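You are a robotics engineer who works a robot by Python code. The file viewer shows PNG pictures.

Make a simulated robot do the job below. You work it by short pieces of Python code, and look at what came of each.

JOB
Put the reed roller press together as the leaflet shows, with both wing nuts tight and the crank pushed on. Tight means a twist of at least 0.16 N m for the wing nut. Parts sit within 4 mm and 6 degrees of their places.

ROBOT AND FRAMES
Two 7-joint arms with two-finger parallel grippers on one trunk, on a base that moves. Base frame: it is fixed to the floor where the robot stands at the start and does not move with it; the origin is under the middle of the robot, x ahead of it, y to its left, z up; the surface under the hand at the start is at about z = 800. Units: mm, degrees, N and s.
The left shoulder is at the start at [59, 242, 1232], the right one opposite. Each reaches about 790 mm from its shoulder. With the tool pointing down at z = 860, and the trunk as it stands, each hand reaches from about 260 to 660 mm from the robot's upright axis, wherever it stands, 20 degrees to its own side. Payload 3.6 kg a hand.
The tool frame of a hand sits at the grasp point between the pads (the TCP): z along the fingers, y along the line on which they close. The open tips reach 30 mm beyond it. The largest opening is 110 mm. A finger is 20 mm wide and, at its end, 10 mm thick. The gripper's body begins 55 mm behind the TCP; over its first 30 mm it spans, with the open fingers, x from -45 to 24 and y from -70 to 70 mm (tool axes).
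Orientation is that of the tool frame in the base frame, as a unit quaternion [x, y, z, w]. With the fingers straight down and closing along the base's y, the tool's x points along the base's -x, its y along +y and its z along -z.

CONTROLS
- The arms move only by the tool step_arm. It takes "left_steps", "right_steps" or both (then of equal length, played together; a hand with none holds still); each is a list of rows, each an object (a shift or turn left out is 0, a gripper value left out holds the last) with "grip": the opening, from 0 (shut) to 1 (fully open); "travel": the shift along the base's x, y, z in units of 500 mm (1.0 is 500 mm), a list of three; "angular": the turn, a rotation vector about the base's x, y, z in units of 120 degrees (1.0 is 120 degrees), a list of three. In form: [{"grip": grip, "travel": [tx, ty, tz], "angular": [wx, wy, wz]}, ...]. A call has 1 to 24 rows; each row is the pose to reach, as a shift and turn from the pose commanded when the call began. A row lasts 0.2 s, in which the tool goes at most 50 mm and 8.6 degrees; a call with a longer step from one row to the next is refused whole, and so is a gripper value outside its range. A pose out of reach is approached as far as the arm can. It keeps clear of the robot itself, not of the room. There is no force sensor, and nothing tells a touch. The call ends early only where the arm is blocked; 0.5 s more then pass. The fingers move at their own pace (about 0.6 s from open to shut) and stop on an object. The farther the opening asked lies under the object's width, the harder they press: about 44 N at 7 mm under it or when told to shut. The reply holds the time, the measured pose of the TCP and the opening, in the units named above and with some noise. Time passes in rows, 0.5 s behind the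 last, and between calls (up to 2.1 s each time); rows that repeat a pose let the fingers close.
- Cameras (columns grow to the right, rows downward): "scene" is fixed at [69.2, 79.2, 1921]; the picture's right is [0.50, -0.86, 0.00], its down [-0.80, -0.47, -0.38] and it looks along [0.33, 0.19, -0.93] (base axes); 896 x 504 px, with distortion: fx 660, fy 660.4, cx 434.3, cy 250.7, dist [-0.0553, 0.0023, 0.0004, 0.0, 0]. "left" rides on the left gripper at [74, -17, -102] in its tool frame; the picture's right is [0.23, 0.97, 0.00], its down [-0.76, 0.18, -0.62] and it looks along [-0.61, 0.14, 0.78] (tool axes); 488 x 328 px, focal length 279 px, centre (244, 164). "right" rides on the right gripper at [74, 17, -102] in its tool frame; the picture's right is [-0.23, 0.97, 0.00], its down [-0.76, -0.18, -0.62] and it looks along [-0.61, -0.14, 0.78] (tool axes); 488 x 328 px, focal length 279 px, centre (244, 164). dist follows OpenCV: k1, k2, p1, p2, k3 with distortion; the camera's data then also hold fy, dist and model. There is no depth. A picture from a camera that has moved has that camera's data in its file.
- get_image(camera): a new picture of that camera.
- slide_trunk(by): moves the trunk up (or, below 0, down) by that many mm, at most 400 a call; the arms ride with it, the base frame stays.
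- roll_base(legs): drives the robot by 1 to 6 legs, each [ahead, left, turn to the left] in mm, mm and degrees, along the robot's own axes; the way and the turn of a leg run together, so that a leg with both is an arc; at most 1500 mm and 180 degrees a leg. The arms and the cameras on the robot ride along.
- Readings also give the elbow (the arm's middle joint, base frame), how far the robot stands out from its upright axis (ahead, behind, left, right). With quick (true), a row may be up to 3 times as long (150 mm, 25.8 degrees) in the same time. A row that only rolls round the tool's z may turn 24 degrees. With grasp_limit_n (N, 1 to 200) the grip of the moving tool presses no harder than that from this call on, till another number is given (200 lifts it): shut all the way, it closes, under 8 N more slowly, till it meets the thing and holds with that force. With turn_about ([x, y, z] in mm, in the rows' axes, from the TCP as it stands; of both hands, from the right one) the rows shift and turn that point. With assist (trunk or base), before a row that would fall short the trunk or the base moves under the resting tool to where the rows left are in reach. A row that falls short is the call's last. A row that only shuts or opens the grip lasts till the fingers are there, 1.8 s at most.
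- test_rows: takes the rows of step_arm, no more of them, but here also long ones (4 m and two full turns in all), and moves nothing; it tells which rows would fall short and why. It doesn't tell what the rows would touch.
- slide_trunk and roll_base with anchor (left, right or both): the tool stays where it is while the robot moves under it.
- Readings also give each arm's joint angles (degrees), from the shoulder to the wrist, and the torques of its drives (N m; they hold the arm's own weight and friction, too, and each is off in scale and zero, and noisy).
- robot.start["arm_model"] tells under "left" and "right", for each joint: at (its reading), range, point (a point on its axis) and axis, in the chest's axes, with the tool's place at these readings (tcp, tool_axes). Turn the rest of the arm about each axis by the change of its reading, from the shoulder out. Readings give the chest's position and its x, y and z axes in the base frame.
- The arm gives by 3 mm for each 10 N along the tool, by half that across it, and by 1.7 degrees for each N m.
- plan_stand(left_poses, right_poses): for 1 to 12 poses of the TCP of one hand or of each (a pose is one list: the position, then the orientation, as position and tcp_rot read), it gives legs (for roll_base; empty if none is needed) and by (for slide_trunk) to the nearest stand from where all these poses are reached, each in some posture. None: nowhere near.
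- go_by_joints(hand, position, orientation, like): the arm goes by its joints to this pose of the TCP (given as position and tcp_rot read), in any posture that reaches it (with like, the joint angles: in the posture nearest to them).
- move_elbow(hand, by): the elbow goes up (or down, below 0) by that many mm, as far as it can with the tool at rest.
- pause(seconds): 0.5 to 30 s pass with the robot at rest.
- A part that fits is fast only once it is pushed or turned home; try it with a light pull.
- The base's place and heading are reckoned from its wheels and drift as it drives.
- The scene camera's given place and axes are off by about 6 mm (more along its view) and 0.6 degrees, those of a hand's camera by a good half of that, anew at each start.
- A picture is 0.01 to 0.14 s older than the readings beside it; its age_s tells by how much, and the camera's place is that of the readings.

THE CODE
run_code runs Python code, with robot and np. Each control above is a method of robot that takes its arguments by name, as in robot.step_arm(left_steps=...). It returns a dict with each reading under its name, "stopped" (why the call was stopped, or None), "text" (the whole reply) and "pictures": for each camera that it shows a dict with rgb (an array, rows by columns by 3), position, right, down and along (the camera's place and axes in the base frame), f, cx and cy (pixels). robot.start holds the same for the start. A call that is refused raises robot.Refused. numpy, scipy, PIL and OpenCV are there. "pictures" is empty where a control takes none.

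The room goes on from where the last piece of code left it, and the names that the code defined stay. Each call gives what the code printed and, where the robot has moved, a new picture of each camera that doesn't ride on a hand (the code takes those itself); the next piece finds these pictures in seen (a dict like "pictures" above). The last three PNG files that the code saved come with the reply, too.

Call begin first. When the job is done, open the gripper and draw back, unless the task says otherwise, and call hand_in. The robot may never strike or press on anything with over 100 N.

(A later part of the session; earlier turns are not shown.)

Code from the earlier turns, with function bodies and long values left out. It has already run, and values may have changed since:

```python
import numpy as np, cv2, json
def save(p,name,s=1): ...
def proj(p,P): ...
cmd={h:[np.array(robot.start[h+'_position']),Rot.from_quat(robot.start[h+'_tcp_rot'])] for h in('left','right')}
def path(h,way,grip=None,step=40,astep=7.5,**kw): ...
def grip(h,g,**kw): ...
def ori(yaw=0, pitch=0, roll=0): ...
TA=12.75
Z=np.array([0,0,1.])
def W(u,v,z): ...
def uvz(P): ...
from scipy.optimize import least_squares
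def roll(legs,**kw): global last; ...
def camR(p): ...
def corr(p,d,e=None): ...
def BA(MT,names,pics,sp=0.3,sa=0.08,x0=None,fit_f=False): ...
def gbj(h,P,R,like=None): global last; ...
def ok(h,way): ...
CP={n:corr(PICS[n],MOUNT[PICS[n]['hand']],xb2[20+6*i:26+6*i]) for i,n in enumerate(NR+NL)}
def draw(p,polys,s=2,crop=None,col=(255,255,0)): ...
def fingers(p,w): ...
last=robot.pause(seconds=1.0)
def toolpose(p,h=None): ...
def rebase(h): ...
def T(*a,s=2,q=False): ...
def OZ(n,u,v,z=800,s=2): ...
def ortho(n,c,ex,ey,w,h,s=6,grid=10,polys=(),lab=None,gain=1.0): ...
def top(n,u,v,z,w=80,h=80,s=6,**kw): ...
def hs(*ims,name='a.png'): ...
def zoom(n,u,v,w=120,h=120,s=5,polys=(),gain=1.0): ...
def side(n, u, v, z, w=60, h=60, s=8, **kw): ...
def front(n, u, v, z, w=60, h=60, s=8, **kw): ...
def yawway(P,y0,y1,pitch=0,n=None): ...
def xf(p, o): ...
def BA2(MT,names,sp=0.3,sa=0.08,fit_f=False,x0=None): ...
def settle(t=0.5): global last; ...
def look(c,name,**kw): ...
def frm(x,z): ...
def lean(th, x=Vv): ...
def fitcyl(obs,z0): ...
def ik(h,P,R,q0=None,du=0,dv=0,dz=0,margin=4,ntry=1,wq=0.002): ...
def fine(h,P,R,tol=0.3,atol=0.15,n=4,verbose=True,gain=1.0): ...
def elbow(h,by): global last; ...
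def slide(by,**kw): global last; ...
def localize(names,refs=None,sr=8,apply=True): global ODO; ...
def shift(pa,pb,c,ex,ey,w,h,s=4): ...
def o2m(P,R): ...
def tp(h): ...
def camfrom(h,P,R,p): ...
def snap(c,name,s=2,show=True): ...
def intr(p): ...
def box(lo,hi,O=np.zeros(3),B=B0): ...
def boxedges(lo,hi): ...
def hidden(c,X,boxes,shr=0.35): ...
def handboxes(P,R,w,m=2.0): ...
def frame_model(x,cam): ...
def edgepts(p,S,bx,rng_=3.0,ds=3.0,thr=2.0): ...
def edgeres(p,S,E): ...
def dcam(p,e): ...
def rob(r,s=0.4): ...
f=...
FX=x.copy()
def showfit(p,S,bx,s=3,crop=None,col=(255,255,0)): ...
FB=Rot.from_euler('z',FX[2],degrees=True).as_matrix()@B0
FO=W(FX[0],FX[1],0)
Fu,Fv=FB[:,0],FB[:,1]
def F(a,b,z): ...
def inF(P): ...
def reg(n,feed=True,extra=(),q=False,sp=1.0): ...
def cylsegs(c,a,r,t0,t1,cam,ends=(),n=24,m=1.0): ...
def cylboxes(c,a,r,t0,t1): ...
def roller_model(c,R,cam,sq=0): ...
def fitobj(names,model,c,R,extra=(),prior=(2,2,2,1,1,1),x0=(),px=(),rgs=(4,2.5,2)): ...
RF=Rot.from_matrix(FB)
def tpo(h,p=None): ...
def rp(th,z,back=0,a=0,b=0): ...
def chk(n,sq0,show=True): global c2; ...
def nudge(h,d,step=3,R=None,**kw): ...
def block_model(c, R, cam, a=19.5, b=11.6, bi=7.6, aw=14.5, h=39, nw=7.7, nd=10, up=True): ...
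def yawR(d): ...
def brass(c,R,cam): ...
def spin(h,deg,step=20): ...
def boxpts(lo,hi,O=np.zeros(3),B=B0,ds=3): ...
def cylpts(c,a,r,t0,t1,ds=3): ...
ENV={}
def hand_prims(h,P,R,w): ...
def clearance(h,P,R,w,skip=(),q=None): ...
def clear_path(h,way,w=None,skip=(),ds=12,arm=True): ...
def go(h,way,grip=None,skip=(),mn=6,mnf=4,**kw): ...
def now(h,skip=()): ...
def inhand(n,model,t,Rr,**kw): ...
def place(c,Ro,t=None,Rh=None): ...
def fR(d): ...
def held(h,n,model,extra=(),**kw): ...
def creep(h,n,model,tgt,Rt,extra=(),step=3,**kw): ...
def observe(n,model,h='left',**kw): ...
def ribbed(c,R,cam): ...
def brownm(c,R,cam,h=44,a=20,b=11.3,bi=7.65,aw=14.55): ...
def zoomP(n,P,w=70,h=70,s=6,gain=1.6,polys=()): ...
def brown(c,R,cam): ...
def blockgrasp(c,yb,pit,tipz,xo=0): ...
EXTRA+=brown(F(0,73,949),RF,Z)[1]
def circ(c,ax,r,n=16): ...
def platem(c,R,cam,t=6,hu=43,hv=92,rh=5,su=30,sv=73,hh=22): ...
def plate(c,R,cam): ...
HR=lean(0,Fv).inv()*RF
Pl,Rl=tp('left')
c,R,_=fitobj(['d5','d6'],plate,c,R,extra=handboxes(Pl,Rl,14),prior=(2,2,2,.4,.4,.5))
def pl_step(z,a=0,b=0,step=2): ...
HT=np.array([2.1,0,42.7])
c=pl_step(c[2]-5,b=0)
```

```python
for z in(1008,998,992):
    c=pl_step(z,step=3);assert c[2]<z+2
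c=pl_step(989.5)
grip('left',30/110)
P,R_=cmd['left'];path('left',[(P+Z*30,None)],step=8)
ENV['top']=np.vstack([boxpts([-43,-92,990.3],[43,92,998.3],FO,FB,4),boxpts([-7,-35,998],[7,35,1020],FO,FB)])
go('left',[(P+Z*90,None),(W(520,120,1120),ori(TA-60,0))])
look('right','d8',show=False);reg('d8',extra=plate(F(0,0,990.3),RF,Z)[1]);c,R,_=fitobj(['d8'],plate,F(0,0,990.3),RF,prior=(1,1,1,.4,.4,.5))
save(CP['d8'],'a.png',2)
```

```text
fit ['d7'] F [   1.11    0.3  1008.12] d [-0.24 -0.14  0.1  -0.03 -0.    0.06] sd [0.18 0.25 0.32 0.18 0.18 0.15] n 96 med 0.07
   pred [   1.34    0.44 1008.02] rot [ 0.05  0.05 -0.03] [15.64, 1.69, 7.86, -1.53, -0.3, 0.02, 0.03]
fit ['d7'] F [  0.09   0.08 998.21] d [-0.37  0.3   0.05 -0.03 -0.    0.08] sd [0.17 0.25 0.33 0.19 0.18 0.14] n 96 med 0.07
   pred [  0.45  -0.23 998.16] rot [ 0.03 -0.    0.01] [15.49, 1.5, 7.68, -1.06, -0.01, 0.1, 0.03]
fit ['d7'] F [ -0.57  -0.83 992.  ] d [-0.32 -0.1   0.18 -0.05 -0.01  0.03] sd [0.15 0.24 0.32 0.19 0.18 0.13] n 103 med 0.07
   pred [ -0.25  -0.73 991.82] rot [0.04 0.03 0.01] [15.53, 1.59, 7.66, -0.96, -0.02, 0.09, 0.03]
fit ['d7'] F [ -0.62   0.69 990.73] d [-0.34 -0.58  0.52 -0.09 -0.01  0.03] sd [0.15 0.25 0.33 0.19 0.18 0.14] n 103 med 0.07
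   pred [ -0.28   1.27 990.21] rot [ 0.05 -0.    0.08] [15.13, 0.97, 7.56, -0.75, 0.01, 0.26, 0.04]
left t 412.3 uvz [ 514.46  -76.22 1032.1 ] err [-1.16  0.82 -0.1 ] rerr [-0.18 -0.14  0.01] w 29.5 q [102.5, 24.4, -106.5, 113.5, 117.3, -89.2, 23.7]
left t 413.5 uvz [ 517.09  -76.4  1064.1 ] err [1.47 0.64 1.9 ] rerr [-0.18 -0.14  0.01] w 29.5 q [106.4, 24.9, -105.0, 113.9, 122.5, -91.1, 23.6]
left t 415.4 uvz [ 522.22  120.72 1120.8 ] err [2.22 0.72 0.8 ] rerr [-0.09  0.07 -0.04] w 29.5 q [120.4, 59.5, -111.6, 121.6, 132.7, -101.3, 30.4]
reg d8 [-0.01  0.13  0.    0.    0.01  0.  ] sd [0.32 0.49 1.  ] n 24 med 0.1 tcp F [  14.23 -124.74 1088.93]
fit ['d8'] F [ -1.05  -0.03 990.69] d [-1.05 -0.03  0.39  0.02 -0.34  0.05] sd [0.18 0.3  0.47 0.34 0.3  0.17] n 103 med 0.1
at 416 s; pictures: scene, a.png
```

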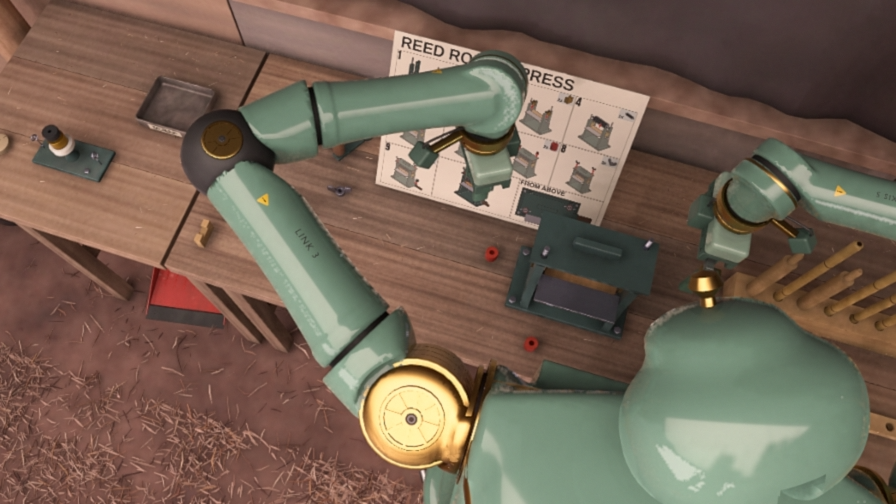

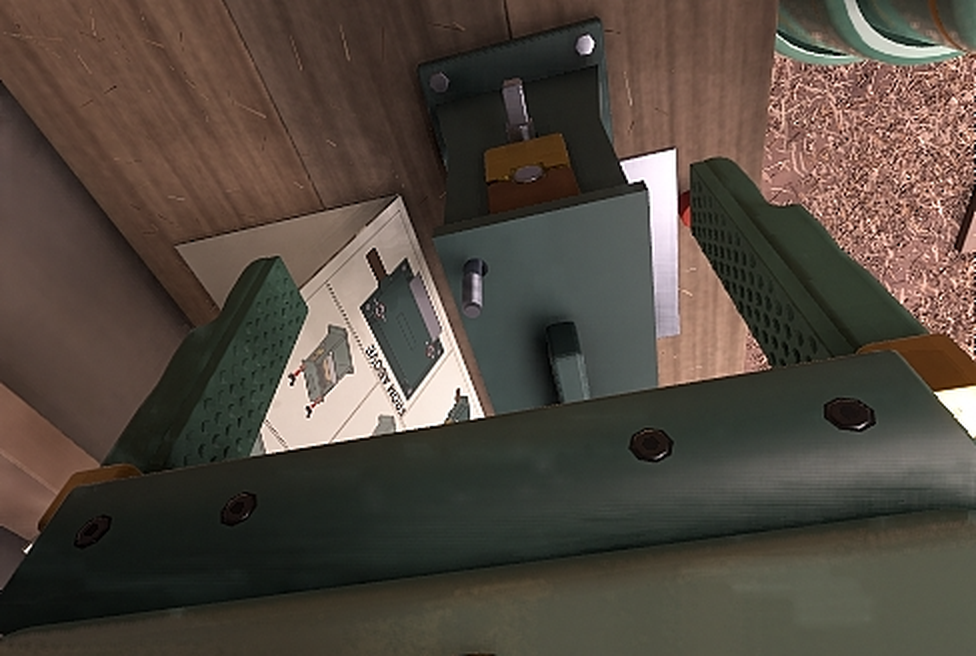

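```python
PLT=(c,R);EXTRA+=plate(c,R,Z)[1]
def spacerm(c,R,cam,r=11,h=20,ri=4.7):
    a=R.apply([0,0,1]);S=cylsegs(c,a,r,0,h,cam,((h,r-.2),(0.3,r-.2)),m=1.5)+circ(c+a*h,a,ri);return np.array(S),cylboxes(c,a,r,0,h)
c,R,xs=fitobj(['p1','p3','p9','p4'],spacerm,W(540.7,78.4,800.6),RF,prior=(2,2,.1,.01,.01,.01),x0=[11,20,4.7],px=[1,2,1]);RD1=c;print(uvz(c));SPS=xs
im1=showfit(CP['p3'],*fitobj.m(CP['p3']),8,(270,150,330,205))
def spacer(c,R,cam): return spacerm(c,R,cam,*SPS)
c,R,xs=fitobj(['f7','p9','c1','k2'],spacerm,W(400.7,-31.3,800.6),RF,prior=(2,2,.1,.01,.01,.01),x0=SPS,px=[1,2,1]);RD2=c;print(uvz(c))
hs(im1,zoomP('c1',RD2+Z*10,50,50,8))
for yw,pit in((0,0),(0,10),(0,20),(-45,10),(-45,20),(-30,15),(30,15)):
    P,R=blockgrasp(RD2,TA+yw,pit,4,0);print(yw,pit,{k:v for k,v in clearance('left',P,R,36,skip=['red2']).items() if v[0]<25},end=' ');ok('left',[(P+Z*250,R),(P,R)]) and print('ok')
```

```text
fit ['p1', 'p3', 'p9', 'p4'] F [ 24.97 152.52 800.59] d [ 0.6  -0.93 -0.01 -0.   -0.    0.   11.04 20.18  4.6 ] sd [0.11 0.16 0.1  0.01 0.01 0.01 0.08 0.23 0.11] n 197 med 0.14
[541.29  77.46 800.59]
fit ['f7', 'p9', 'c1', 'k2'] F [-115.17   43.7   800.61] d [-0.05  0.58  0.01 -0.   -0.   -0.   11.07 20.09  4.5 ] sd [0.12 0.13 0.1  0.01 0.01 0.01 0.1  0.22 0.16] n 204 med 0.2
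[400.65 -30.72 800.61]
0 0 {'body': (-1.6, 'tray'), 'back': (-2.4, 'tray'), 'fing': (4.0, 'table'), 'wrist': (21.8, 'top')} ok
0 10 {'body': (13.7, 'tray'), 'back': (13.9, 'tray'), 'fing': (4.0, 'table')} left hand would fall short: row 1, 2 (row 1: joint 4 at its end (1 is at the shoulder); short by 58.0 mm and 17.0 degrees; another posture of the arm reaches the last pose; with assist the robot looks for a place from which the rows are in reach)
0 20 {'fing': (4.0, 'table')} left hand would fall short: row 1, 2 (row 1: joint 4 at its end (1 is at the shoulder); short by 97.0 mm and 30.0 degrees; another posture of the arm reaches the last pose; with assist the robot looks for a place from which the rows are in reach)
-45 10 {'body': (-8.0, 'tray'), 'back': (3.3, 'tray'), 'fing': (4.0, 'table')} left hand would fall short: row 1, 2 (row 1: joint 4 at its end (1 is at the shoulder); short by 52.0 mm and 5.0 degrees; another posture of the arm reaches the last pose; with assist the robot looks for a place from which the rows are in reach)
-45 20 {'body': (4.7, 'tray'), 'back': (12.7, 'tray'), 'fing': (4.0, 'table')} left hand would fall short: row 1, 2 (row 1: joint 4 at its end (1 is at the shoulder); short by 81.0 mm and 10.0 degrees; another posture of the arm reaches the last pose; with assist the robot looks for a place from which the rows are in reach)
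-30 15 {'body': (6.7, 'tray'), 'back': (11.3, 'tray'), 'fing': (4.0, 'table')} left hand would fall short: row 1, 2 (row 1: joint 4 at its end (1 is at the shoulder); short by 75.0 mm and 12.0 degrees; another posture of the arm reaches the last pose; with assist the robot looks for a place from which the rows are in reach)
30 15 {'body': (-6.8, 'tray'), 'back': (6.7, 'tray'), 'fing': (4.0, 'table')} left hand would fall short: row 1, 2 (row 1: joint 4 at its end (1 is at the shoulder); short by 73.0 mm and 33.0 degrees; another posture of the arm reaches the last pose; with assist the robot looks for a place from which the rows are in reach)
at 416 s; pictures: scene, a.png
```

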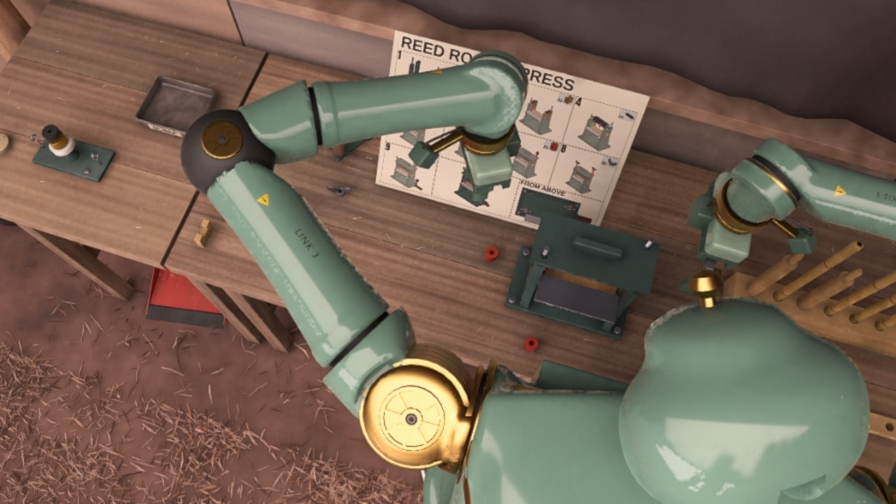

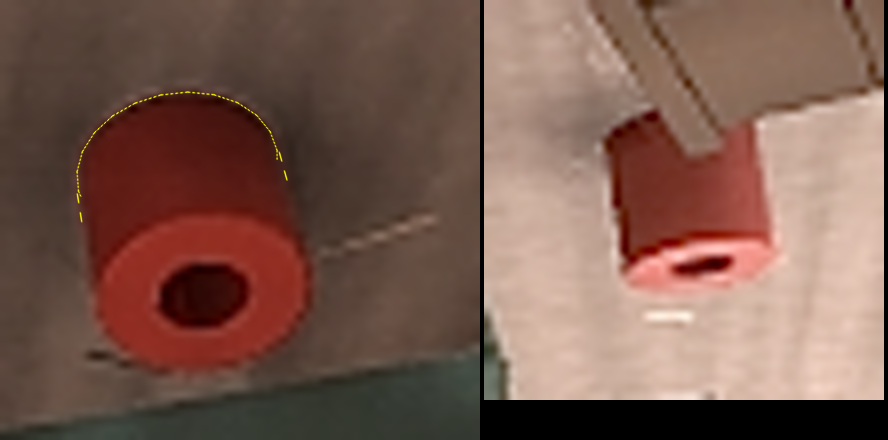

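```python
rebase('right');go('right',[(F(0,-130,1120),ori(TA-270,0))]);spin('right',-270)
roll([[-55,165,0]])
slide(-30)
KF={h:None for h in('left','right')};rebase('left');rebase('right')
go('left',[(W(470,400,1130),ori(TA-30,0))])
go('right',[(W(480,40,1100),ori(TA,0))]);look('right','e1',show=False)
go('right',[(W(500,-130,1100),ori(TA+20,0))]);look('right','e2',show=False)
localize(['e1','e2'])
for n in('e1','e2'):
    reg(n,feed=False);fitobj([n],plate,*PLT,prior=(1,1,.3,.2,.2,.5))
```

```text
right t 416.6 uvz [ 515.39 -206.23 1119.5 ] err [ 0.35 -1.29 -0.5 ] rerr [ 0.3  -0.2  -0.16] w 109.9 q [111.8, 24.6, -100.3, 112.8, -106.8, 97.4, 146.6]
right t 420.0 uvz [ 515.09 -205.75 1119.7 ] err [ 0.05 -0.81 -0.3 ] rerr [ 0.14  0.22 -0.01] w 109.9 q [121.0, 22.1, -110.4, 112.6, -95.5, 85.9, -121.6]
None [68.1, 34.7, 12.9] [74.08 18.81  0.  ] [452.0, 287.0, 568.0, 398.0]
None [ 112.66   17.16 1238.1 ] [0.1011, 0.023, 0.9946] [-351.0, 412.0]
left t 424.8 uvz [ 475.51  400.94 1129.7 ] err [ 5.51  0.94 -0.3 ] rerr [-0.32  0.13 -0.36] w 29.5 q [118.3, 75.5, -100.0, 113.5, 142.0, -121.8, 49.9]
right t 425.9 uvz [ 483.98   38.74 1100.1 ] err [ 3.98 -1.26  0.1 ] rerr [ 0.01  0.11 -0.35] w 109.9 q [117.3, 8.3, -104.0, 97.5, -97.3, 92.3, -122.9]
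right t 427.8 uvz [ 502.56 -130.64 1100.7 ] err [ 2.56 -0.64  0.7 ] rerr [ 0.24 -0.1   0.24] w 109.9 q [122.6, 36.4, -112.5, 112.5, -99.4, 91.5, -157.6]
odo [-2.53  0.   -0.  ] was [-1.4   0.    0.05] n 422 med 0.24 inl 0.93
   e1 310 [-2.37 -0.1  -0.51]
   e2 112 [-2.    1.15 -0.14]
reg e1 [-0.01  0.2  -0.02  0.01 -0.    0.  ] sd [0.4  0.4  0.82] n 45 med 0.13 tcp F [ -35.08  114.05 1100.98]
fit ['e1'] F [ -1.37   0.31 990.74] d [-0.32  0.34  0.05  0.09 -0.19 -0.02] sd [0.13 0.13 0.21 0.1  0.15 0.09] n 161 med 0.08
reg e2 [-0.07 -0.19  0.02 -0.01 -0.02 -0.  ] sd [0.33 0.37 0.99] n 38 med 0.15 tcp F [ -15.56  -56.26 1100.32]
fit ['e2'] F [ -1.64  -1.04 990.36] d [-0.59 -1.01 -0.32 -0.16 -0.29 -0.02] sd [0.09 0.08 0.16 0.15 0.14 0.08] n 185 med 0.14
at 428 s; pictures: scene
```

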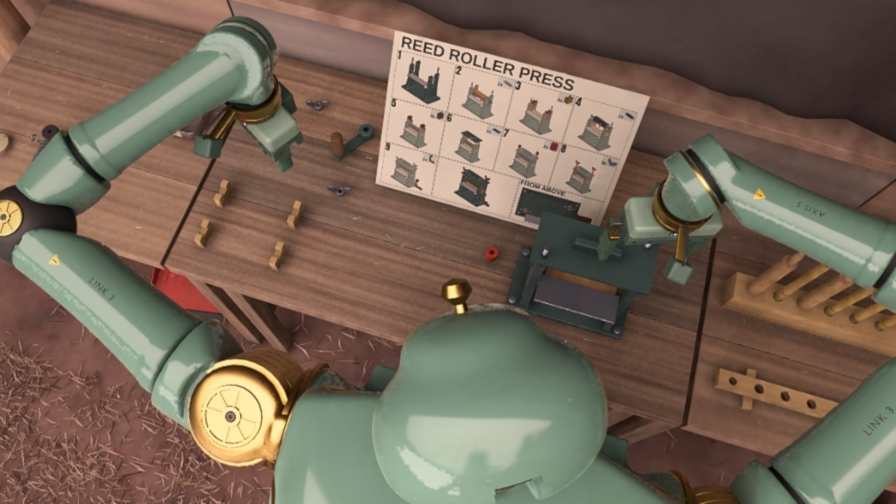

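```python
go('right',[(F(10,-73,1075),ori(TA,0))]);look('right','e3',show=False)
go('right',[(F(10,-73,1075),ori(TA-90,0))]);look('right','e4',show=False)
go('right',[(F(-35,73,1075),ori(TA-90,0))]);look('right','e5',show=False)
go('right',[(F(-45,73,1075),ori(TA,0))]);look('right','e6',show=False)
frame_model0=frame_model
EXTRA=EXTRA[:-2]
TOPX=np.array([-1.2,0,990.6,0,1026.3,3.0,3.85]);STUDS=[True,True]
def top_model(y,cam):
    S,bx=plate(F(y[0],y[1],y[2]),fR(y[3]),cam);S=[s for i,s in enumerate(S) if i<4]
    for k,s in enumerate((1,-1)):
        c=F(-s*30.1,s*73.04,0)
        if STUDS[k]: S+=cylsegs(c,Z,y[6],1005,y[4]-1.5,cam)+circ(c+Z*y[4],Z,y[5],12)
    return np.array(S),bx
def frame_model(x,cam,y=None):
    S,bx=frame_model0(x,cam);S2,b2=top_model(TOPX if y is None else y,cam)
    S=S[np.max(S[:,:,2],1)<1000];return np.vstack([S,S2]),bx+b2
FN=['e1','e2','e3','e4','e5','e6','d8'];y=TOPX.copy();dd=np.zeros((len(FN),6))
for rg in(3,2,1.5):
    E=[]
    for i,n in enumerate(FN):
        S,bx=frame_model(FX,CP[n]['position'],y);E.append(edgepts(dcam(CP[n],dd[i]),S,bx+EXTRA,rg,ds=2))
    def f(w):
        d=w[7:].reshape(-1,6);f.r=[edgeres(dcam(CP[n],d[i]),frame_model(FX,CP[n]['position'],w[:7])[0],E[i]) for i,n in enumerate(FN)]
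        return np.r_[rob(np.concatenate(f.r)),(d/[.6,.6,.6,.06,.06,.06]).ravel(),(w[:7]-TOPX)/2]
    s=least_squares(f,np.r_[y,dd.ravel()]);y=s.x[:7];dd=s.x[7:].reshape(-1,6);f(s.x)
print(y,np.sqrt(np.diag(np.linalg.inv(s.jac.T@s.jac)))[:7],np.median(np.abs(np.concatenate(f.r))));print(dd[:,:3]);TOPX=y
ims=[]
for i,n in((2,'e3'),(3,'e4'),(4,'e5'),(5,'e6')):
    p=dcam(CP[n],dd[i]);u,v=proj(p,F(30,-73,1012) if i<4 else F(-30,73,1012))[0].astype(int);cr=(u-22,max(0,v-28),u+22,v+28);ims.append(showfit(p,*frame_model(FX,p['position']),9,cr))
hs(*ims)
```

```text
right t 429.2 uvz [ 527.1  -147.26 1074.7 ] err [ 1.8   0.73 -0.3 ] rerr [ 0.1  -0.13 -0.01] w 109.9 q [118.7, 37.3, -113.8, 108.0, -102.1, 90.1, -141.3]
right t 432.6 uvz [ 528.22 -146.39 1073.6 ] err [ 2.92  1.6  -1.4 ] rerr [-0.09 -0.07 -0.09] w 109.9 q [113.8, 38.4, -107.7, 107.6, -107.4, 95.7, -52.6]
right t 434.4 uvz [ 483.31   -1.4  1073.8 ] err [ 2.35  0.38 -1.2 ] rerr [ 0.    0.   -0.16] w 109.9 q [110.3, 16.0, -101.1, 104.0, -107.2, 95.9, -33.2]
right t 437.8 uvz [ 471.94   -0.88 1073.5 ] err [ 0.98  0.86 -1.5 ] rerr [-0.    0.    0.11] w 109.9 q [115.2, 15.5, -105.9, 106.5, -101.1, 89.4, -120.0]
[  -1.28    0.15  990.09    0.03 1026.      3.01    3.74] [0.06 0.07 0.22 0.03 0.27 0.07 0.08] 0.13372060239643346
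[[ 0.34 -0.01 -0.5 ]
 [ 0.63  0.96 -0.58]
 [ 0.39  0.38  0.08]
 [-0.21  0.67  0.13]
 [ 0.68  0.8   0.02]
 [ 0.97  0.14  0.57]
 [-0.14  0.1  -0.41]]
at 438 s; pictures: scene, a.png
```

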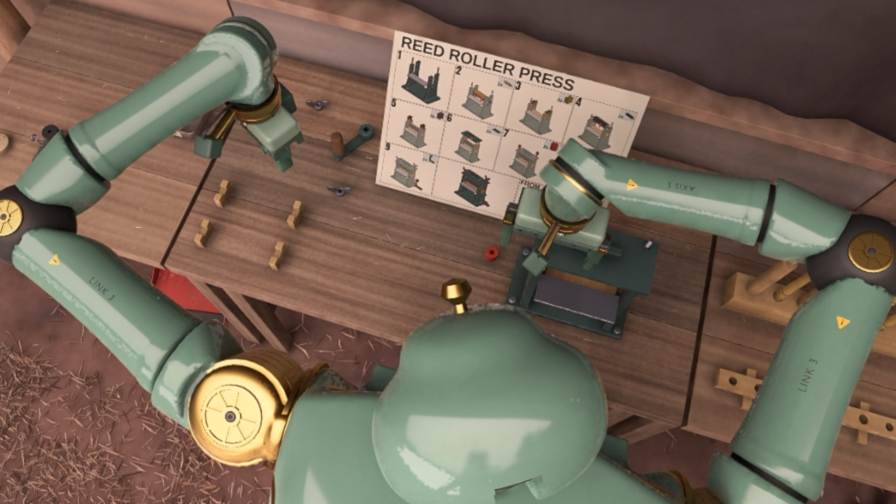

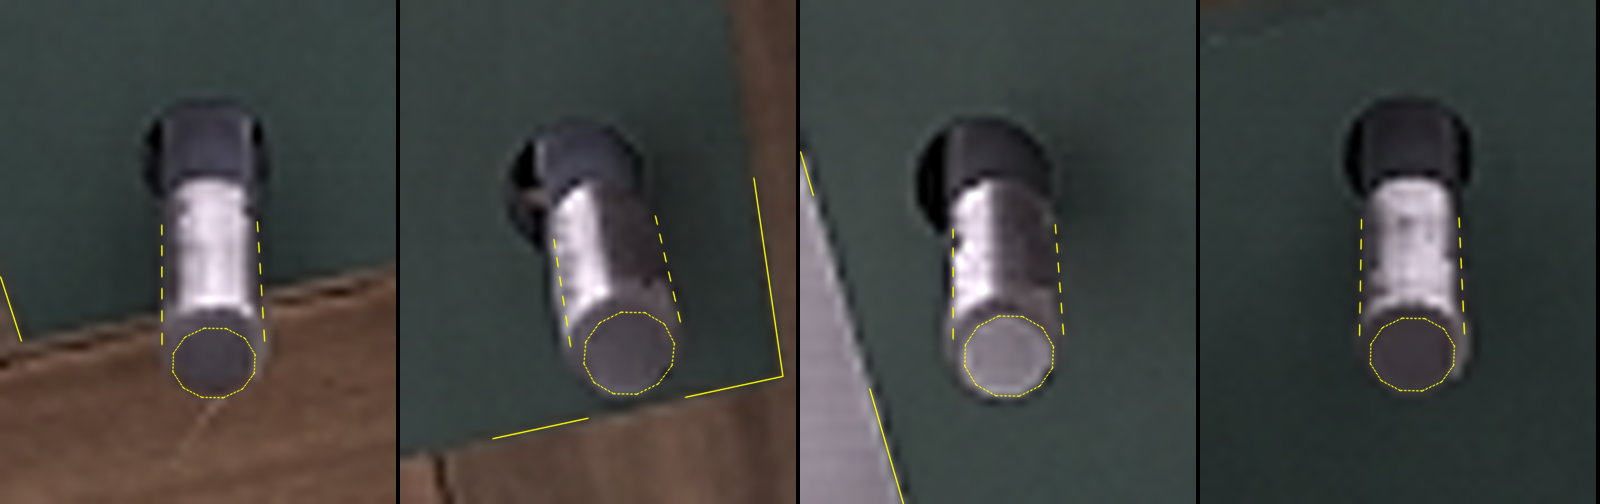

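```python
def pick_spacer(c0,key,yw,pit,via,tag):
    global HT,HR
    Pg,Rg=blockgrasp(c0,TA+yw,pit,5,0);zt=Rg.apply([0,0,1]);rebase('right')
    go('right',via+[(Pg-zt*35,Rg)],grip=38/110,step=25)
    look('right',tag+'a',show=False);EX=EXTRA[:];EXTRA.clear()
    c,_,_=fitobj([tag+'a'],spacer,c0,RF,prior=(2,2,.3,.01,.01,.01))
    rebase('right');Pg,Rg=blockgrasp(c,TA+yw,pit,5,0)
    go('right',[(Pg,Rg)],step=8,mnf=3);fine('right',Pg,Rg,tol=1.0,atol=0.4,n=1)
    grip('right',0.0);del ENV[key]
    p=look('right',tag+'b',show=False);HR=p['R'].inv()*RF;t0=p['R'].inv().apply(c-p['tcp']);print(t0)
    P,R_=cmd['right'];go('right',[(P-zt*40,None)],step=10,mnf=2)
    look('right',tag+'c',show=False)
    for n in(tag+'b',tag+'c'): HT,_=inhand(n,spacer,t0,HR,prior=(1.5,1.5,.7,.3,.3,.01))
    EXTRA.extend(EX);hs(draw(CP[tag+'c'],[],5,(190,70,300,190)),showfit(CP[tag+'c'],*fitobj.m(CP[tag+'c']),5,(190,70,300,190)))
pick_spacer(RD2,'red2',0,12,[(W(420,-30,1080),ori(TA,5)),(W(375,-30,960),ori(TA,12))],'s1')
```

```text
right hand would fall short: row 2 (row 2: the arm would meet the robot's body; short by 14.0 mm and 1.0 degrees; another posture of the arm reaches the last pose; with assist the robot looks for a place from which the rows are in reach)
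Traceback (most recent call last):
  File "code102", line 16, in <module>
    pick_spacer(RD2,'red2',0,12,[(W(420,-30,1080),ori(TA,5)),(W(375,-30,960),ori(TA,12))],'s1')
    ~~~~~~~~~~~^^^^^^^^^^^^^^^^^^^^^^^^^^^^^^^^^^^^^^^^^^^^^^^^^^^^^^^^^^^^^^^^^^^^^^^^^^^^^^^^
  File "code102", line 5, in pick_spacer
    go('right',via+[(Pg-zt*35,Rg)],grip=38/110,step=25)
    ~~^^^^^^^^^^^^^^^^^^^^^^^^^^^^^^^^^^^^^^^^^^^^^^^^^
  File "code59", line 69, in go
    if not ok(h,way): raise RuntimeError('not reachable')
                      ^^^^^^^^^^^^^^^^^^^^^^^^^^^^^^^^^^^
RuntimeError: not reachable
at 438 s; pictures: scene
```

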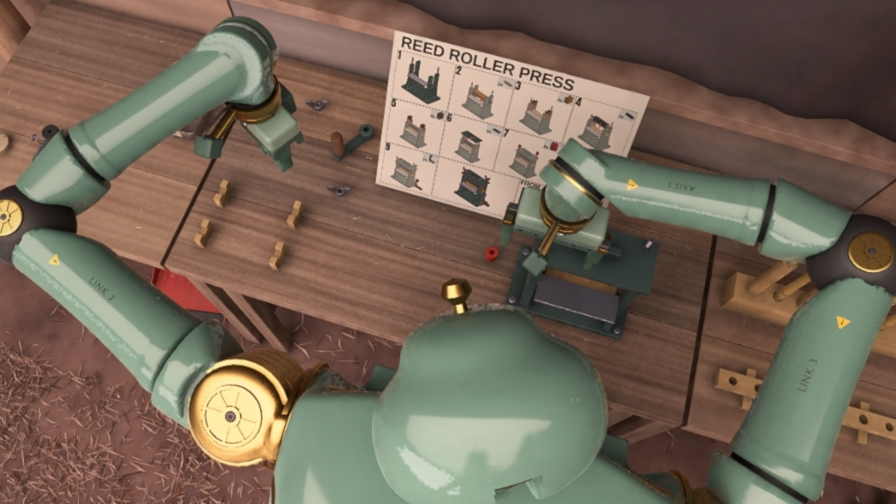

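```python
for pit in(7,9):
    Pg,Rg=blockgrasp(RD2,TA,pit,5,0);way=[(W(420,-30,1080),ori(TA,3)),(W(402,-30,980),ori(TA,5)),(W(396,-30,920),Rg),(Pg,Rg)]
    print(pit,clear_path('right',way,38),ok('right',way))
```

```text
7 {'body': (5.9, 'tray', 24), 'back': (7.9, 'tray', 26), 'fing': (5.0, 'table', 26), 'cam': (92.5, 'tray', 26), 'wrist': (38.8, 'tray', 26), 'arm': (50.3, 'top', 26)} True
9 {'body': (8.7, 'tray', 24), 'back': (12.2, 'tray', 26), 'fing': (5.0, 'table', 26), 'cam': (96.9, 'tray', 26), 'wrist': (42.9, 'tray', 26), 'arm': (55.7, 'top', 26)} True
at 438 s; pictures: scene
```

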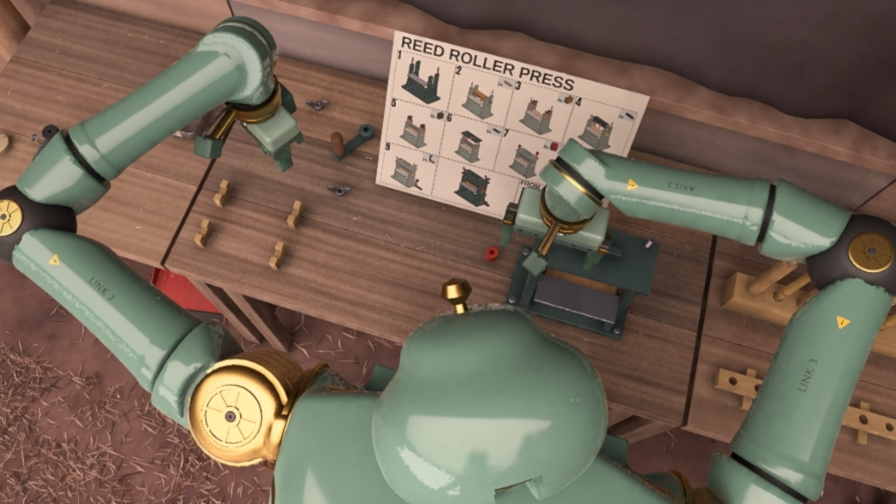

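```python
pick_spacer(RD2,'red2',0,9,[(W(420,-30,1080),ori(TA,3)),(W(402,-30,980),ori(TA,5)),(W(394,-30,920),ori(TA,8))],'s1')
```

```text
closest ('body', (17.8, 'tray', 24))
right t 441.3 uvz [392.94 -30.58 870.7 ] err [ 2.46  0.15 -0.67] rerr [ 0.02 -0.12  0.03] w 38.1 q [94.5, 11.5, -126.3, 120.6, -142.5, 75.9, -81.3]
fit ['s1a'] F [-116.59   43.37  800.53] d [-1.42 -0.32 -0.08  0.   -0.   -0.  ] sd [0.21 0.09 0.28 0.01 0.01 0.01] n 64 med 0.12
  closest ('fing', (4.9, 'table', 2))
right t 443.2 uvz [396.95 -30.97 837.8 ] err [2.41 0.07 1.08] rerr [-0.1  -0.22 -0.09] w 38.1 q [90.4, 10.7, -128.6, 116.0, -145.3, 73.3, -80.9]
fine right [(0.62, 0.25)] at [394.51 -31.4  837.23] err [-0.03 -0.36  0.5 ] [-0.04 -0.2  -0.13]
right t 443.8 uvz [396.83 -31.05 838.  ] err [2.32 0.36 0.77] rerr [-0.06 -0.02  0.04] w 19.5 q [90.4, 10.7, -128.6, 116.0, -145.3, 73.4, -80.9]
[ 1.14  0.55 37.11]
  closest ('body', (13.4, 'tray', 0))
right t 445.5 uvz [389.39 -31.31 879.5 ] err [1.14 0.09 2.77] rerr [-0.06 -0.02  0.04] w 19.5 q [95.7, 11.5, -125.9, 122.1, -141.9, 76.5, -80.7]
fit ['s1b'] F [-117.02   43.2   800.39] d [-0.42 -0.18 -0.14  0.06  0.07  0.  ] sd [0.38 0.17 0.47 0.28 0.26 0.01] n 46 med 0.08
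in hand [ 1.58  0.37 37.18] [-0.05  0.07  0.01]
fit ['s1c'] F [-123.68   44.02  841.21] d [-0.41 -0.18 -0.13  0.05  0.07 -0.  ] sd [0.39 0.18 0.48 0.29 0.26 0.01] n 46 med 0.13
in hand [ 1.57  0.37 37.17] [-0.05  0.07  0.01]
at 446 s; pictures: scene, a.png
```

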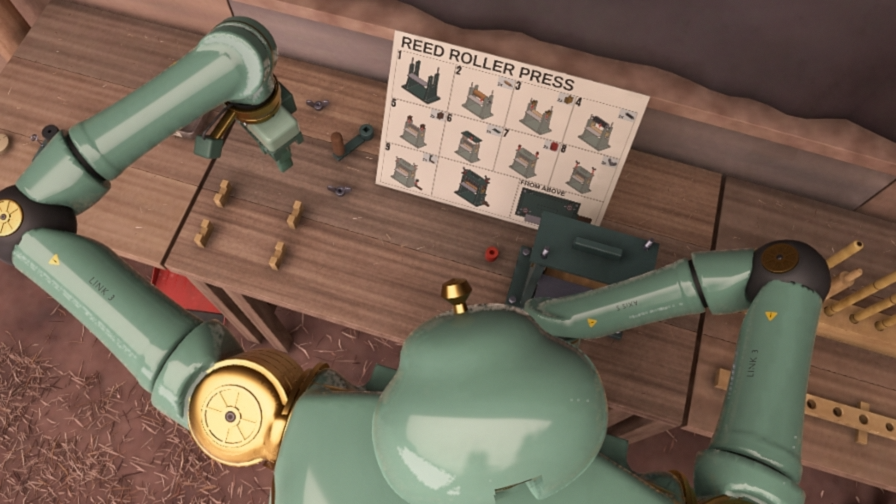

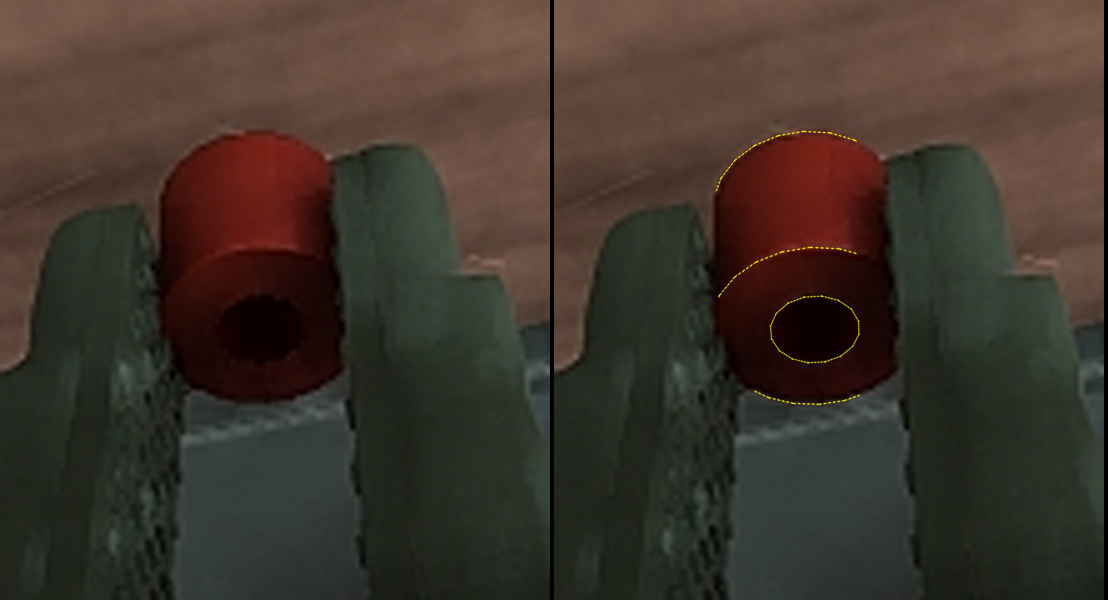

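```python
SR=(30.1,-73.04);SL=(-30.1,73.04)
Ry=cmd['right'][1]*HR
go('right',[(W(396,-30,940),ori(TA,7)),(W(404,-30,1000),ori(TA,4)),(W(425,-50,1100),ori(TA,4)),place(F(*SR,1065),RF),place(F(*SR,1046),RF)],step=25)
held('right','s2',spacer)
creep('right','s2',spacer,(*SR,1034),RF)
c,_=creep('right','s3',spacer,(*SR,1029),RF)
p=CP['s3'];hs(showfit(CP['s2'],*frame_model(FX,p['position']),3,(120,20,380,200)),draw(p,[],5,(190,60,300,170)))
```

```text
right t 450.4 uvz [ 540.88 -149.35 1082.6 ] err [-0.15 -0.91 -0.35] rerr [0.11 0.38 0.26] w 19.5 q [121.6, 38.3, -115.6, 111.6, -107.3, 84.7, -135.4]
reg s2 [ 0.47  0.59  0.22  0.02 -0.01 -0.  ] sd [0.54 0.28 0.81] n 128 med 0.06 tcp F [  23.51  -73.7  1082.99]
held at F [  27.64  -73.22 1046.01] rot [0.25 0.36 0.17]
held at F [  32.02  -72.43 1034.92] rot [-0.22 -0.28 -0.15]
held at F [  30.67  -72.33 1028.66] rot [ 0.05  0.19 -0.01]
at 454 s; pictures: scene, a.png
```

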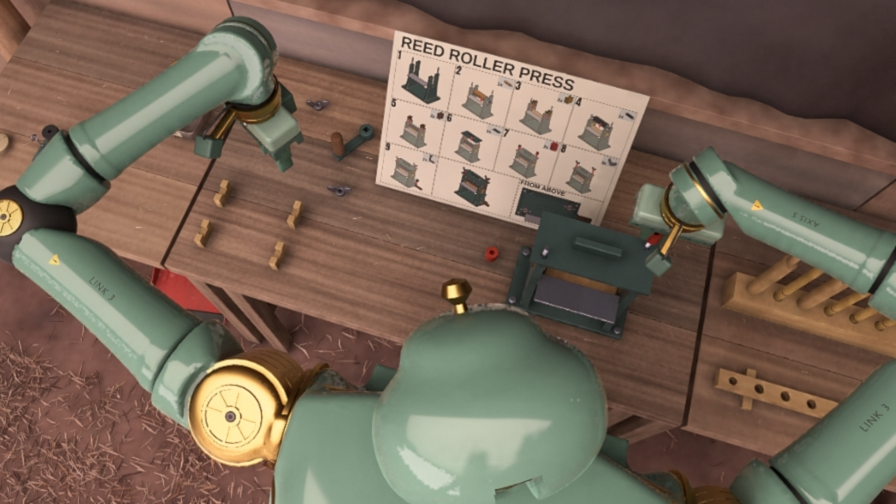

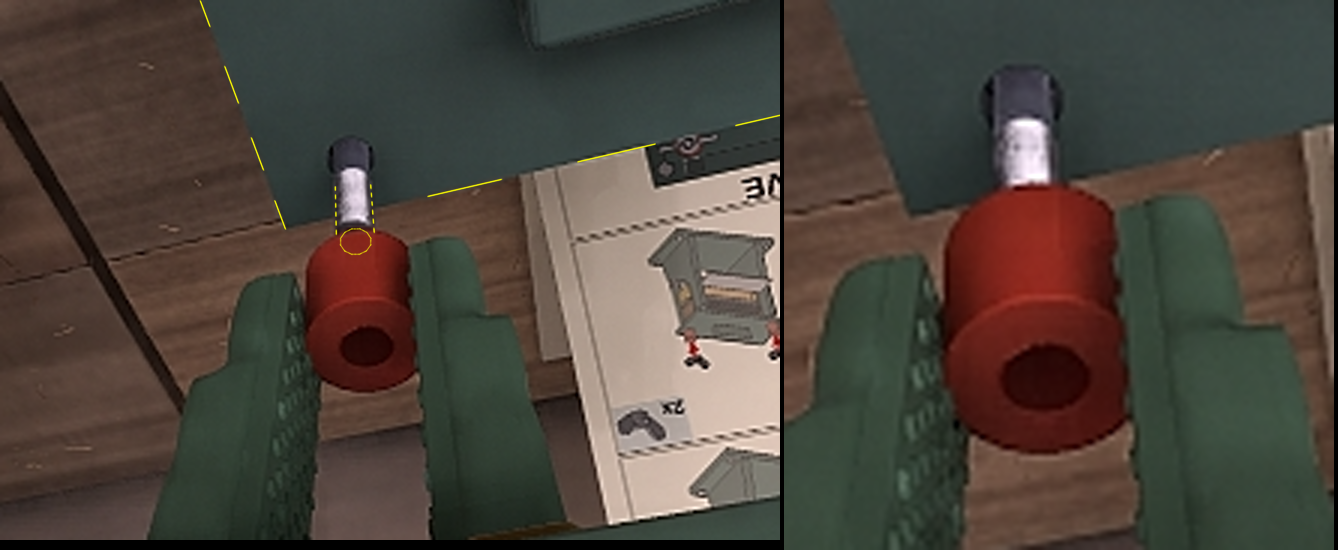

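```python
def thread_on(tag,model,S,Rt,zs,tol=2.2,h='right'):
    for z in zs:
        c,_=creep(h,tag,model,(*S,z),Rt,step=2.5)
        if c[2]>z+tol: print('NOT FOLLOWING',last[h+'_joint torques']);return False
    return True
c,_=creep('right','s3',spacer,(*SR,1027.3),RF)
assert np.hypot(c[0]-SR[0],c[1]-SR[1])<1.3
okk=thread_on('s3',spacer,SR,RF,(1023,1018,1011))
inhand('s3',spacer,HT,HR,prior=(1.5,1.5,1.5,1,1,.01))
hs(draw(CP['s3'],[],5,(190,60,300,170)))
```

```text
held at F [  29.59  -72.59 1027.65] rot [0.06 0.17 0.01]
held at F [  29.6   -73.43 1023.19] rot [ 0.12 -0.14  0.18]
held at F [  29.67  -73.19 1018.17] rot [ 0.13  0.1  -0.24]
held at F [  29.73  -73.35 1011.27] rot [ 0.   -0.01  0.3 ]
fit ['s3'] F [  29.83  -73.43 1011.31] d [ 0.11 -0.08  0.04 -0.37 -0.64 -0.  ] sd [0.5  0.28 0.62 0.7  0.56 0.01] n 46 med 0.16
in hand [ 1.46  0.29 37.15] [ 0.37 -0.64 -0.06]
at 460 s; pictures: scene, a.png
```

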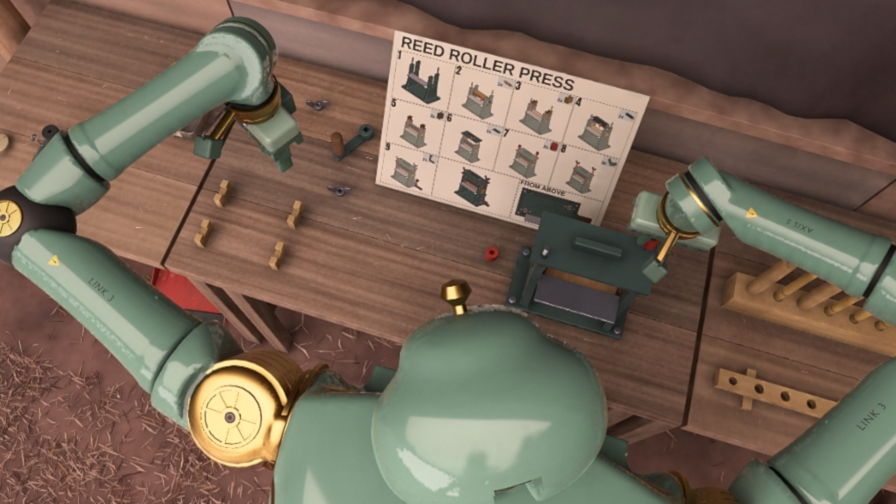

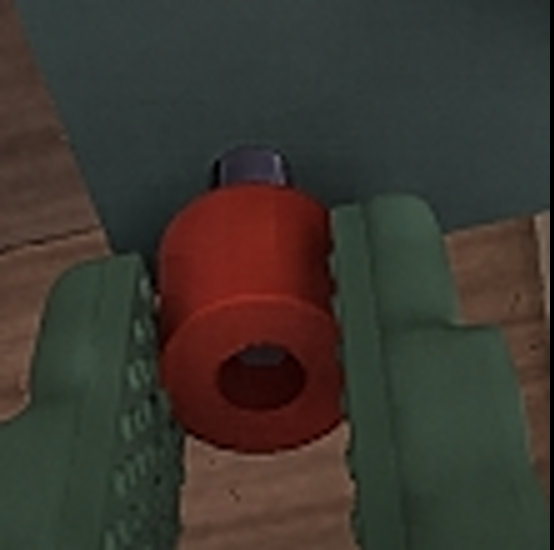

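```python
thread_on('s3',spacer,SR,RF,(1002,998.3))
grip('right',34/110)
P,R_=cmd['right'];path('right',[(P+Z*35,None)],step=8)
ENV['spR']=cylpts(F(*SR,0),Z,11.5,998,1018.5);EXTRA+=spacer(F(*SR,998.2),RF,Z)[1]
go('right',[(P+Z*70,None),(W(530,-60,1110),ori(TA-30,0))])
pick_spacer(RD1,'red1',-90,9,[(W(535,90,1100),ori(TA-90,5)),(W(541,95,960),ori(TA-90,9))],'s4')
```

```text
held at F [  29.47  -72.53 1002.96] rot [-0.07  0.05 -0.23]
held at F [ 29.77 -73.26 998.64] rot [-0.08  0.06 -0.18]
right t 463.5 uvz [ 545.42 -149.66 1033.4 ] err [ 4.69 -1.12 -2.2 ] rerr [ 0.05 -0.01 -0.03] w 34.5 q [115.7, 37.2, -117.7, 110.9, -112.2, 79.9, -131.0]
right t 464.8 uvz [ 546.03 -149.7  1067.8 ] err [ 5.29 -1.16 -2.8 ] rerr [ 0.05 -0.01 -0.03] w 34.5 q [119.8, 37.9, -116.2, 111.1, -109.0, 83.4, -134.1]
right t 466.6 uvz [ 536.03  -62.03 1107.4 ] err [ 6.03 -2.03 -2.6 ] rerr [ 0.   -0.   -0.24] w 34.5 q [118.9, 22.9, -108.3, 98.3, -98.6, 94.4, -108.1]
right t 470.6 uvz [543.44  87.63 869.1 ] err [ 2.14 -0.01 -2.25] rerr [0.02 0.03 0.04] w 38.5 q [88.0, -15.4, -119.3, 54.0, -108.0, 85.4, -44.3]
fit ['s4a'] F [ 24.85 153.1  800.54] d [-0.12  0.58 -0.04  0.   -0.    0.  ] sd [0.09 0.21 0.28 0.01 0.01 0.01] n 62 med 0.14
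CLEARANCE {'body': (36.8, 'lower', 2), 'back': (39.0, 'brassL', 2), 'fing': (4.9, 'table', 2), 'cam': (83.2, 'leaf', 2), 'wrist': (39.4, 'top', 2), 'arm': (2.4, 'studL', 2)}
Traceback (most recent call last):
  File "code107", line 7, in <module>
    pick_spacer(RD1,'red1',-90,9,[(W(535,90,1100),ori(TA-90,5)),(W(541,95,960),ori(TA-90,9))],'s4')
    ~~~~~~~~~~~^^^^^^^^^^^^^^^^^^^^^^^^^^^^^^^^^^^^^^^^^^^^^^^^^^^^^^^^^^^^^^^^^^^^^^^^^^^^^^^^^^^^
  File "code102", line 9, in pick_spacer
    go('right',[(Pg,Rg)],step=8,mnf=3);fine('right',Pg,Rg,tol=1.0,atol=0.4,n=1)
    ~~^^^^^^^^^^^^^^^^^^^^^^^^^^^^^^^^
  File "code59", line 66, in go
    if bad: print('CLEARANCE',cl);raise RuntimeError('too close')
                                  ^^^^^^^^^^^^^^^^^^^^^^^^^^^^^^^
RuntimeError: too close
at 471 s; pictures: scene
```

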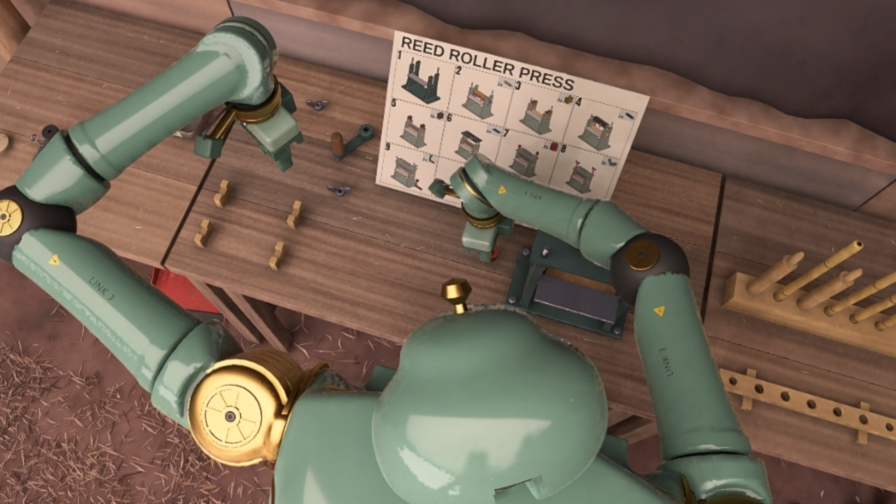

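```python
now('right')
def build_extra():
    E=cylboxes(F(0,0,900.6),Fv,22.5,-60,60)+cylboxes(F(0,0,900.6),Fv,7.5,-110,85)+ribbed(F(0,0,946.5),RF,Z)[1]
    for s in(1,-1): E+=[box([-20,s*73-11.5,908.5],[20,s*73+11.5,990.3],FO,FB)]
    return E
EXTRA=build_extra()+spacer(F(*SR,998.2),RF,Z)[1]
P,R_=cmd['right'];go('right',[(P+Z*60,None),(W(535,90,1110),ori(TA-90,5)),(W(500,-150,1120),ori(TA-30,0))],grip=1.0)
def pick_spacer(h,c0,key,yw,pit,via,tag):
    global HT,HR
    Pg,Rg=blockgrasp(c0,TA+yw,pit,5,0);zt=Rg.apply([0,0,1]);rebase(h)
    go(h,via+[(Pg-zt*35,Rg)],grip=38/110,step=25)
    look(h,tag+'a',show=False)
    c,_,_=fitobj([tag+'a'],spacer,c0,RF,prior=(2,2,.3,.01,.01,.01))
    rebase(h);Pg,Rg=blockgrasp(c,TA+yw,pit,5,0)
    go(h,[(Pg,Rg)],step=8,mnf=3);fine(h,Pg,Rg,tol=1.0,atol=0.4,n=1)
    grip(h,0.0);del ENV[key]
    p=look(h,tag+'b',show=False);HR=p['R'].inv()*RF;t0=p['R'].inv().apply(c-p['tcp']);print(t0)
    P,R_=cmd[h];go(h,[(P-zt*40,None)],step=10,mnf=2)
    look(h,tag+'c',show=False)
    for n in(tag+'b',tag+'c'): HT,_=inhand(n,spacer,t0,HR,prior=(1.5,1.5,.7,.3,.3,.01))
    hs(showfit(CP[tag+'c'],*fitobj.m(CP[tag+'c']),5,(190,70,300,190)))
pick_spacer('left',RD1,'red1',-90,3,[(W(520,200,1100),ori(TA-90,0)),(W(541,100,1040),ori(TA-90,3)),(W(541,88,940),ori(TA-90,3))],'s4')
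```

```text
{'body': (42.1, 'brassL'), 'back': (40.3, 'top'), 'fing': (20.5, 'red1'), 'cam': (100.1, 'leaf'), 'wrist': (45.9, 'top'), 'arm': (31.9, 'studL')} [ 427.37 -114.95 1181.8 ]
right t 474.7 uvz [ 501.67 -149.09 1124.5 ] err [1.67 0.91 4.5 ] rerr [-0.08 -0.21  0.11] w 110.0 q [125.0, 39.6, -111.2, 112.8, -99.5, 96.0, -111.8]
left t 479.6 uvz [542.28  78.87 870.  ] err [ 0.98 -2.   -1.02] rerr [ 0.05 -0.16  0.01] w 37.5 q [74.9, 20.4, -93.4, 86.8, 98.2, -90.4, 5.3]
fit ['s4a'] F [ 24.54 151.51 800.51] d [-0.44 -1.01 -0.08  0.    0.    0.  ] sd [0.09 0.17 0.28 0.01 0.01 0.01] n 63 med 0.26
  closest ('fing', (4.9, 'table', 2))
left t 481.4 uvz [543.75  78.12 835.9 ] err [ 2.9   0.1  -0.09] rerr [ 0.05 -0.16  0.01] w 37.5 q [71.2, 18.5, -93.7, 82.0, 94.1, -86.9, 2.0]
fine left [(0.83, 0.24)] at [541.55  78.4  836.24] err [0.7  0.38 0.25] [ 0.11 -0.2  -0.09]
left t 482.2 uvz [543.56  77.75 836.  ] err [ 2.01 -0.64 -0.24] rerr [-0.07  0.04  0.09] w 20.8 q [71.2, 18.4, -93.7, 82.0, 94.1, -87.0, 2.0]
[ 0.53 -0.24 36.09]
  closest ('fing', (15.1, 'table', 0))
left t 483.9 uvz [541.93  80.07 874.9 ] err [ 0.39 -0.42 -1.29] rerr [-0.07  0.04  0.09] w 20.8 q [75.3, 20.4, -93.0, 87.2, 98.8, -91.1, 5.8]
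fit ['s4b'] F [ 24.75 152.03 800.  ] d [ 0.21  0.53 -0.52  0.1  -0.02  0.  ] sd [0.14 0.27 0.44 0.25 0.28 0.01] n 55 med 0.21
in hand [ 1.08 -0.03 36.58] [-0.02  0.1   0.  ]
fit ['s4c'] F [ 24.4  153.86 838.69] d [ 0.17  0.47 -0.54  0.09 -0.03 -0.  ] sd [0.14 0.27 0.45 0.25 0.27 0.01] n 57 med 0.21
in hand [ 1.02 -0.07 36.61] [-0.04  0.09  0.  ]
at 484 s; pictures: scene, a.png
```

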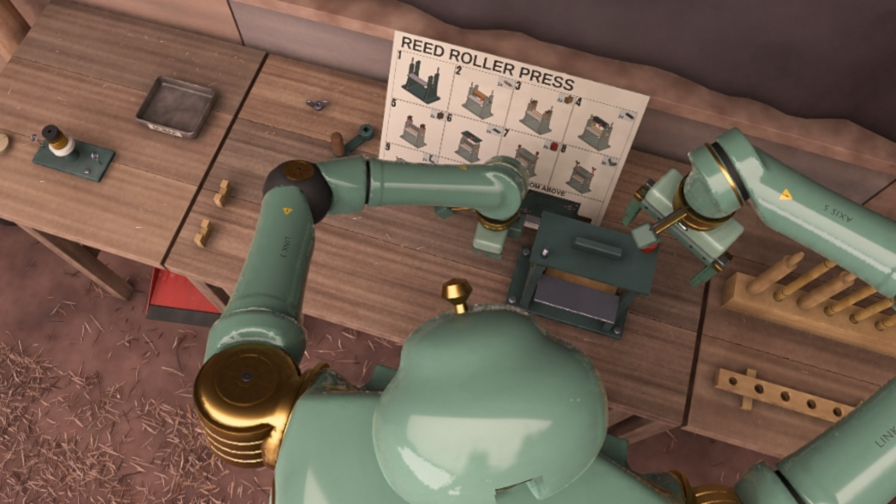

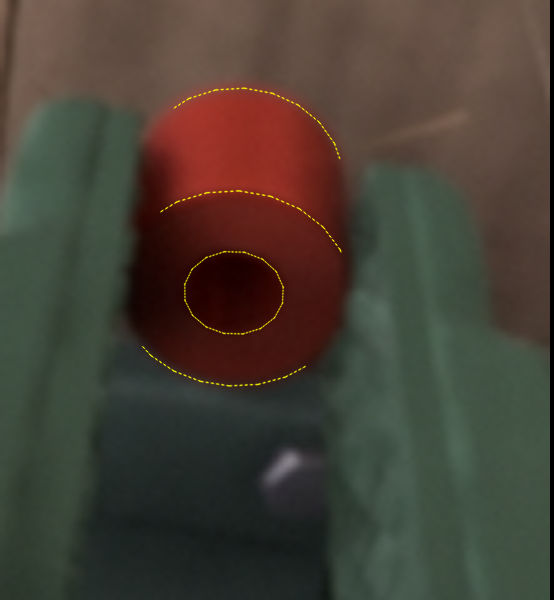

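```python
HT=np.array([1.05,-0.05,36.3])
go('left',[(W(541,100,1000),None),(W(535,100,1110),None),place(F(*SL,1065),RF),place(F(*SL,1046),RF)],step=25)
held('left','s5',spacer)
creep('left','s5',spacer,(*SL,1034),RF)
c,_=creep('left','s6',spacer,(*SL,1029),RF)
rebase('right');go('right',[(F(-90,-20,1075),ori(TA+40,25))])
c,R,_=observe('s7',spacer,prior=(1,1,1,.2,.2,.01))
p=CP['s7'];u,v=proj(p,c)[0].astype(int);cr=(u-40,max(0,v-40),u+40,v+40)
hs(draw(CP['s6'],[],4,(190,40,300,170)),showfit(p,*fitobj.m(p),6,cr))
```

```text
left t 488.2 uvz [ 490.39   -0.03 1079.3 ] err [ 4.6   0.96 -3.01] rerr [-0.13  0.29  0.14] w 20.8 q [103.1, 11.6, -92.0, 98.5, 129.3, -103.0, 28.7]
reg s5 [ 0.09  0.53  0.27 -0.01  0.01  0.02] sd [0.24 0.24 0.35] n 84 med 0.18 tcp F [ -29.22   73.65 1080.65]
held at F [ -29.37   72.75 1044.35] rot [ 0.11  0.35 -0.21]
held at F [ -31.02   73.64 1034.99] rot [ 0.05 -0.1  -0.06]
held at F [ -29.76   72.18 1029.18] rot [ 0.06 -0.08 -0.04]
right t 494.5 uvz [ 430.08  -96.19 1074.1 ] err [ 4.54 -1.65 -0.9 ] rerr [ 0.14 -0.11 -0.03] w 110.0 q [121.2, 45.1, -114.0, 143.3, -126.3, 69.8, -136.0]
reg s7 [0.83 0.57 1.39 0.01 0.01 0.02] sd [0.23 0.26 0.24] n 210 med 0.16 tcp F [ -87.87  -21.46 1073.54]
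pred [ -29.74   72.19 1029.22]
fit ['s7'] F [ -29.41   72.   1029.14] d [ 0.33 -0.19 -0.08  0.01  0.    0.  ] sd [0.69 0.61 0.47 0.2  0.2  0.01] n 19 med 0.14
at 495 s; pictures: scene, a.png
```

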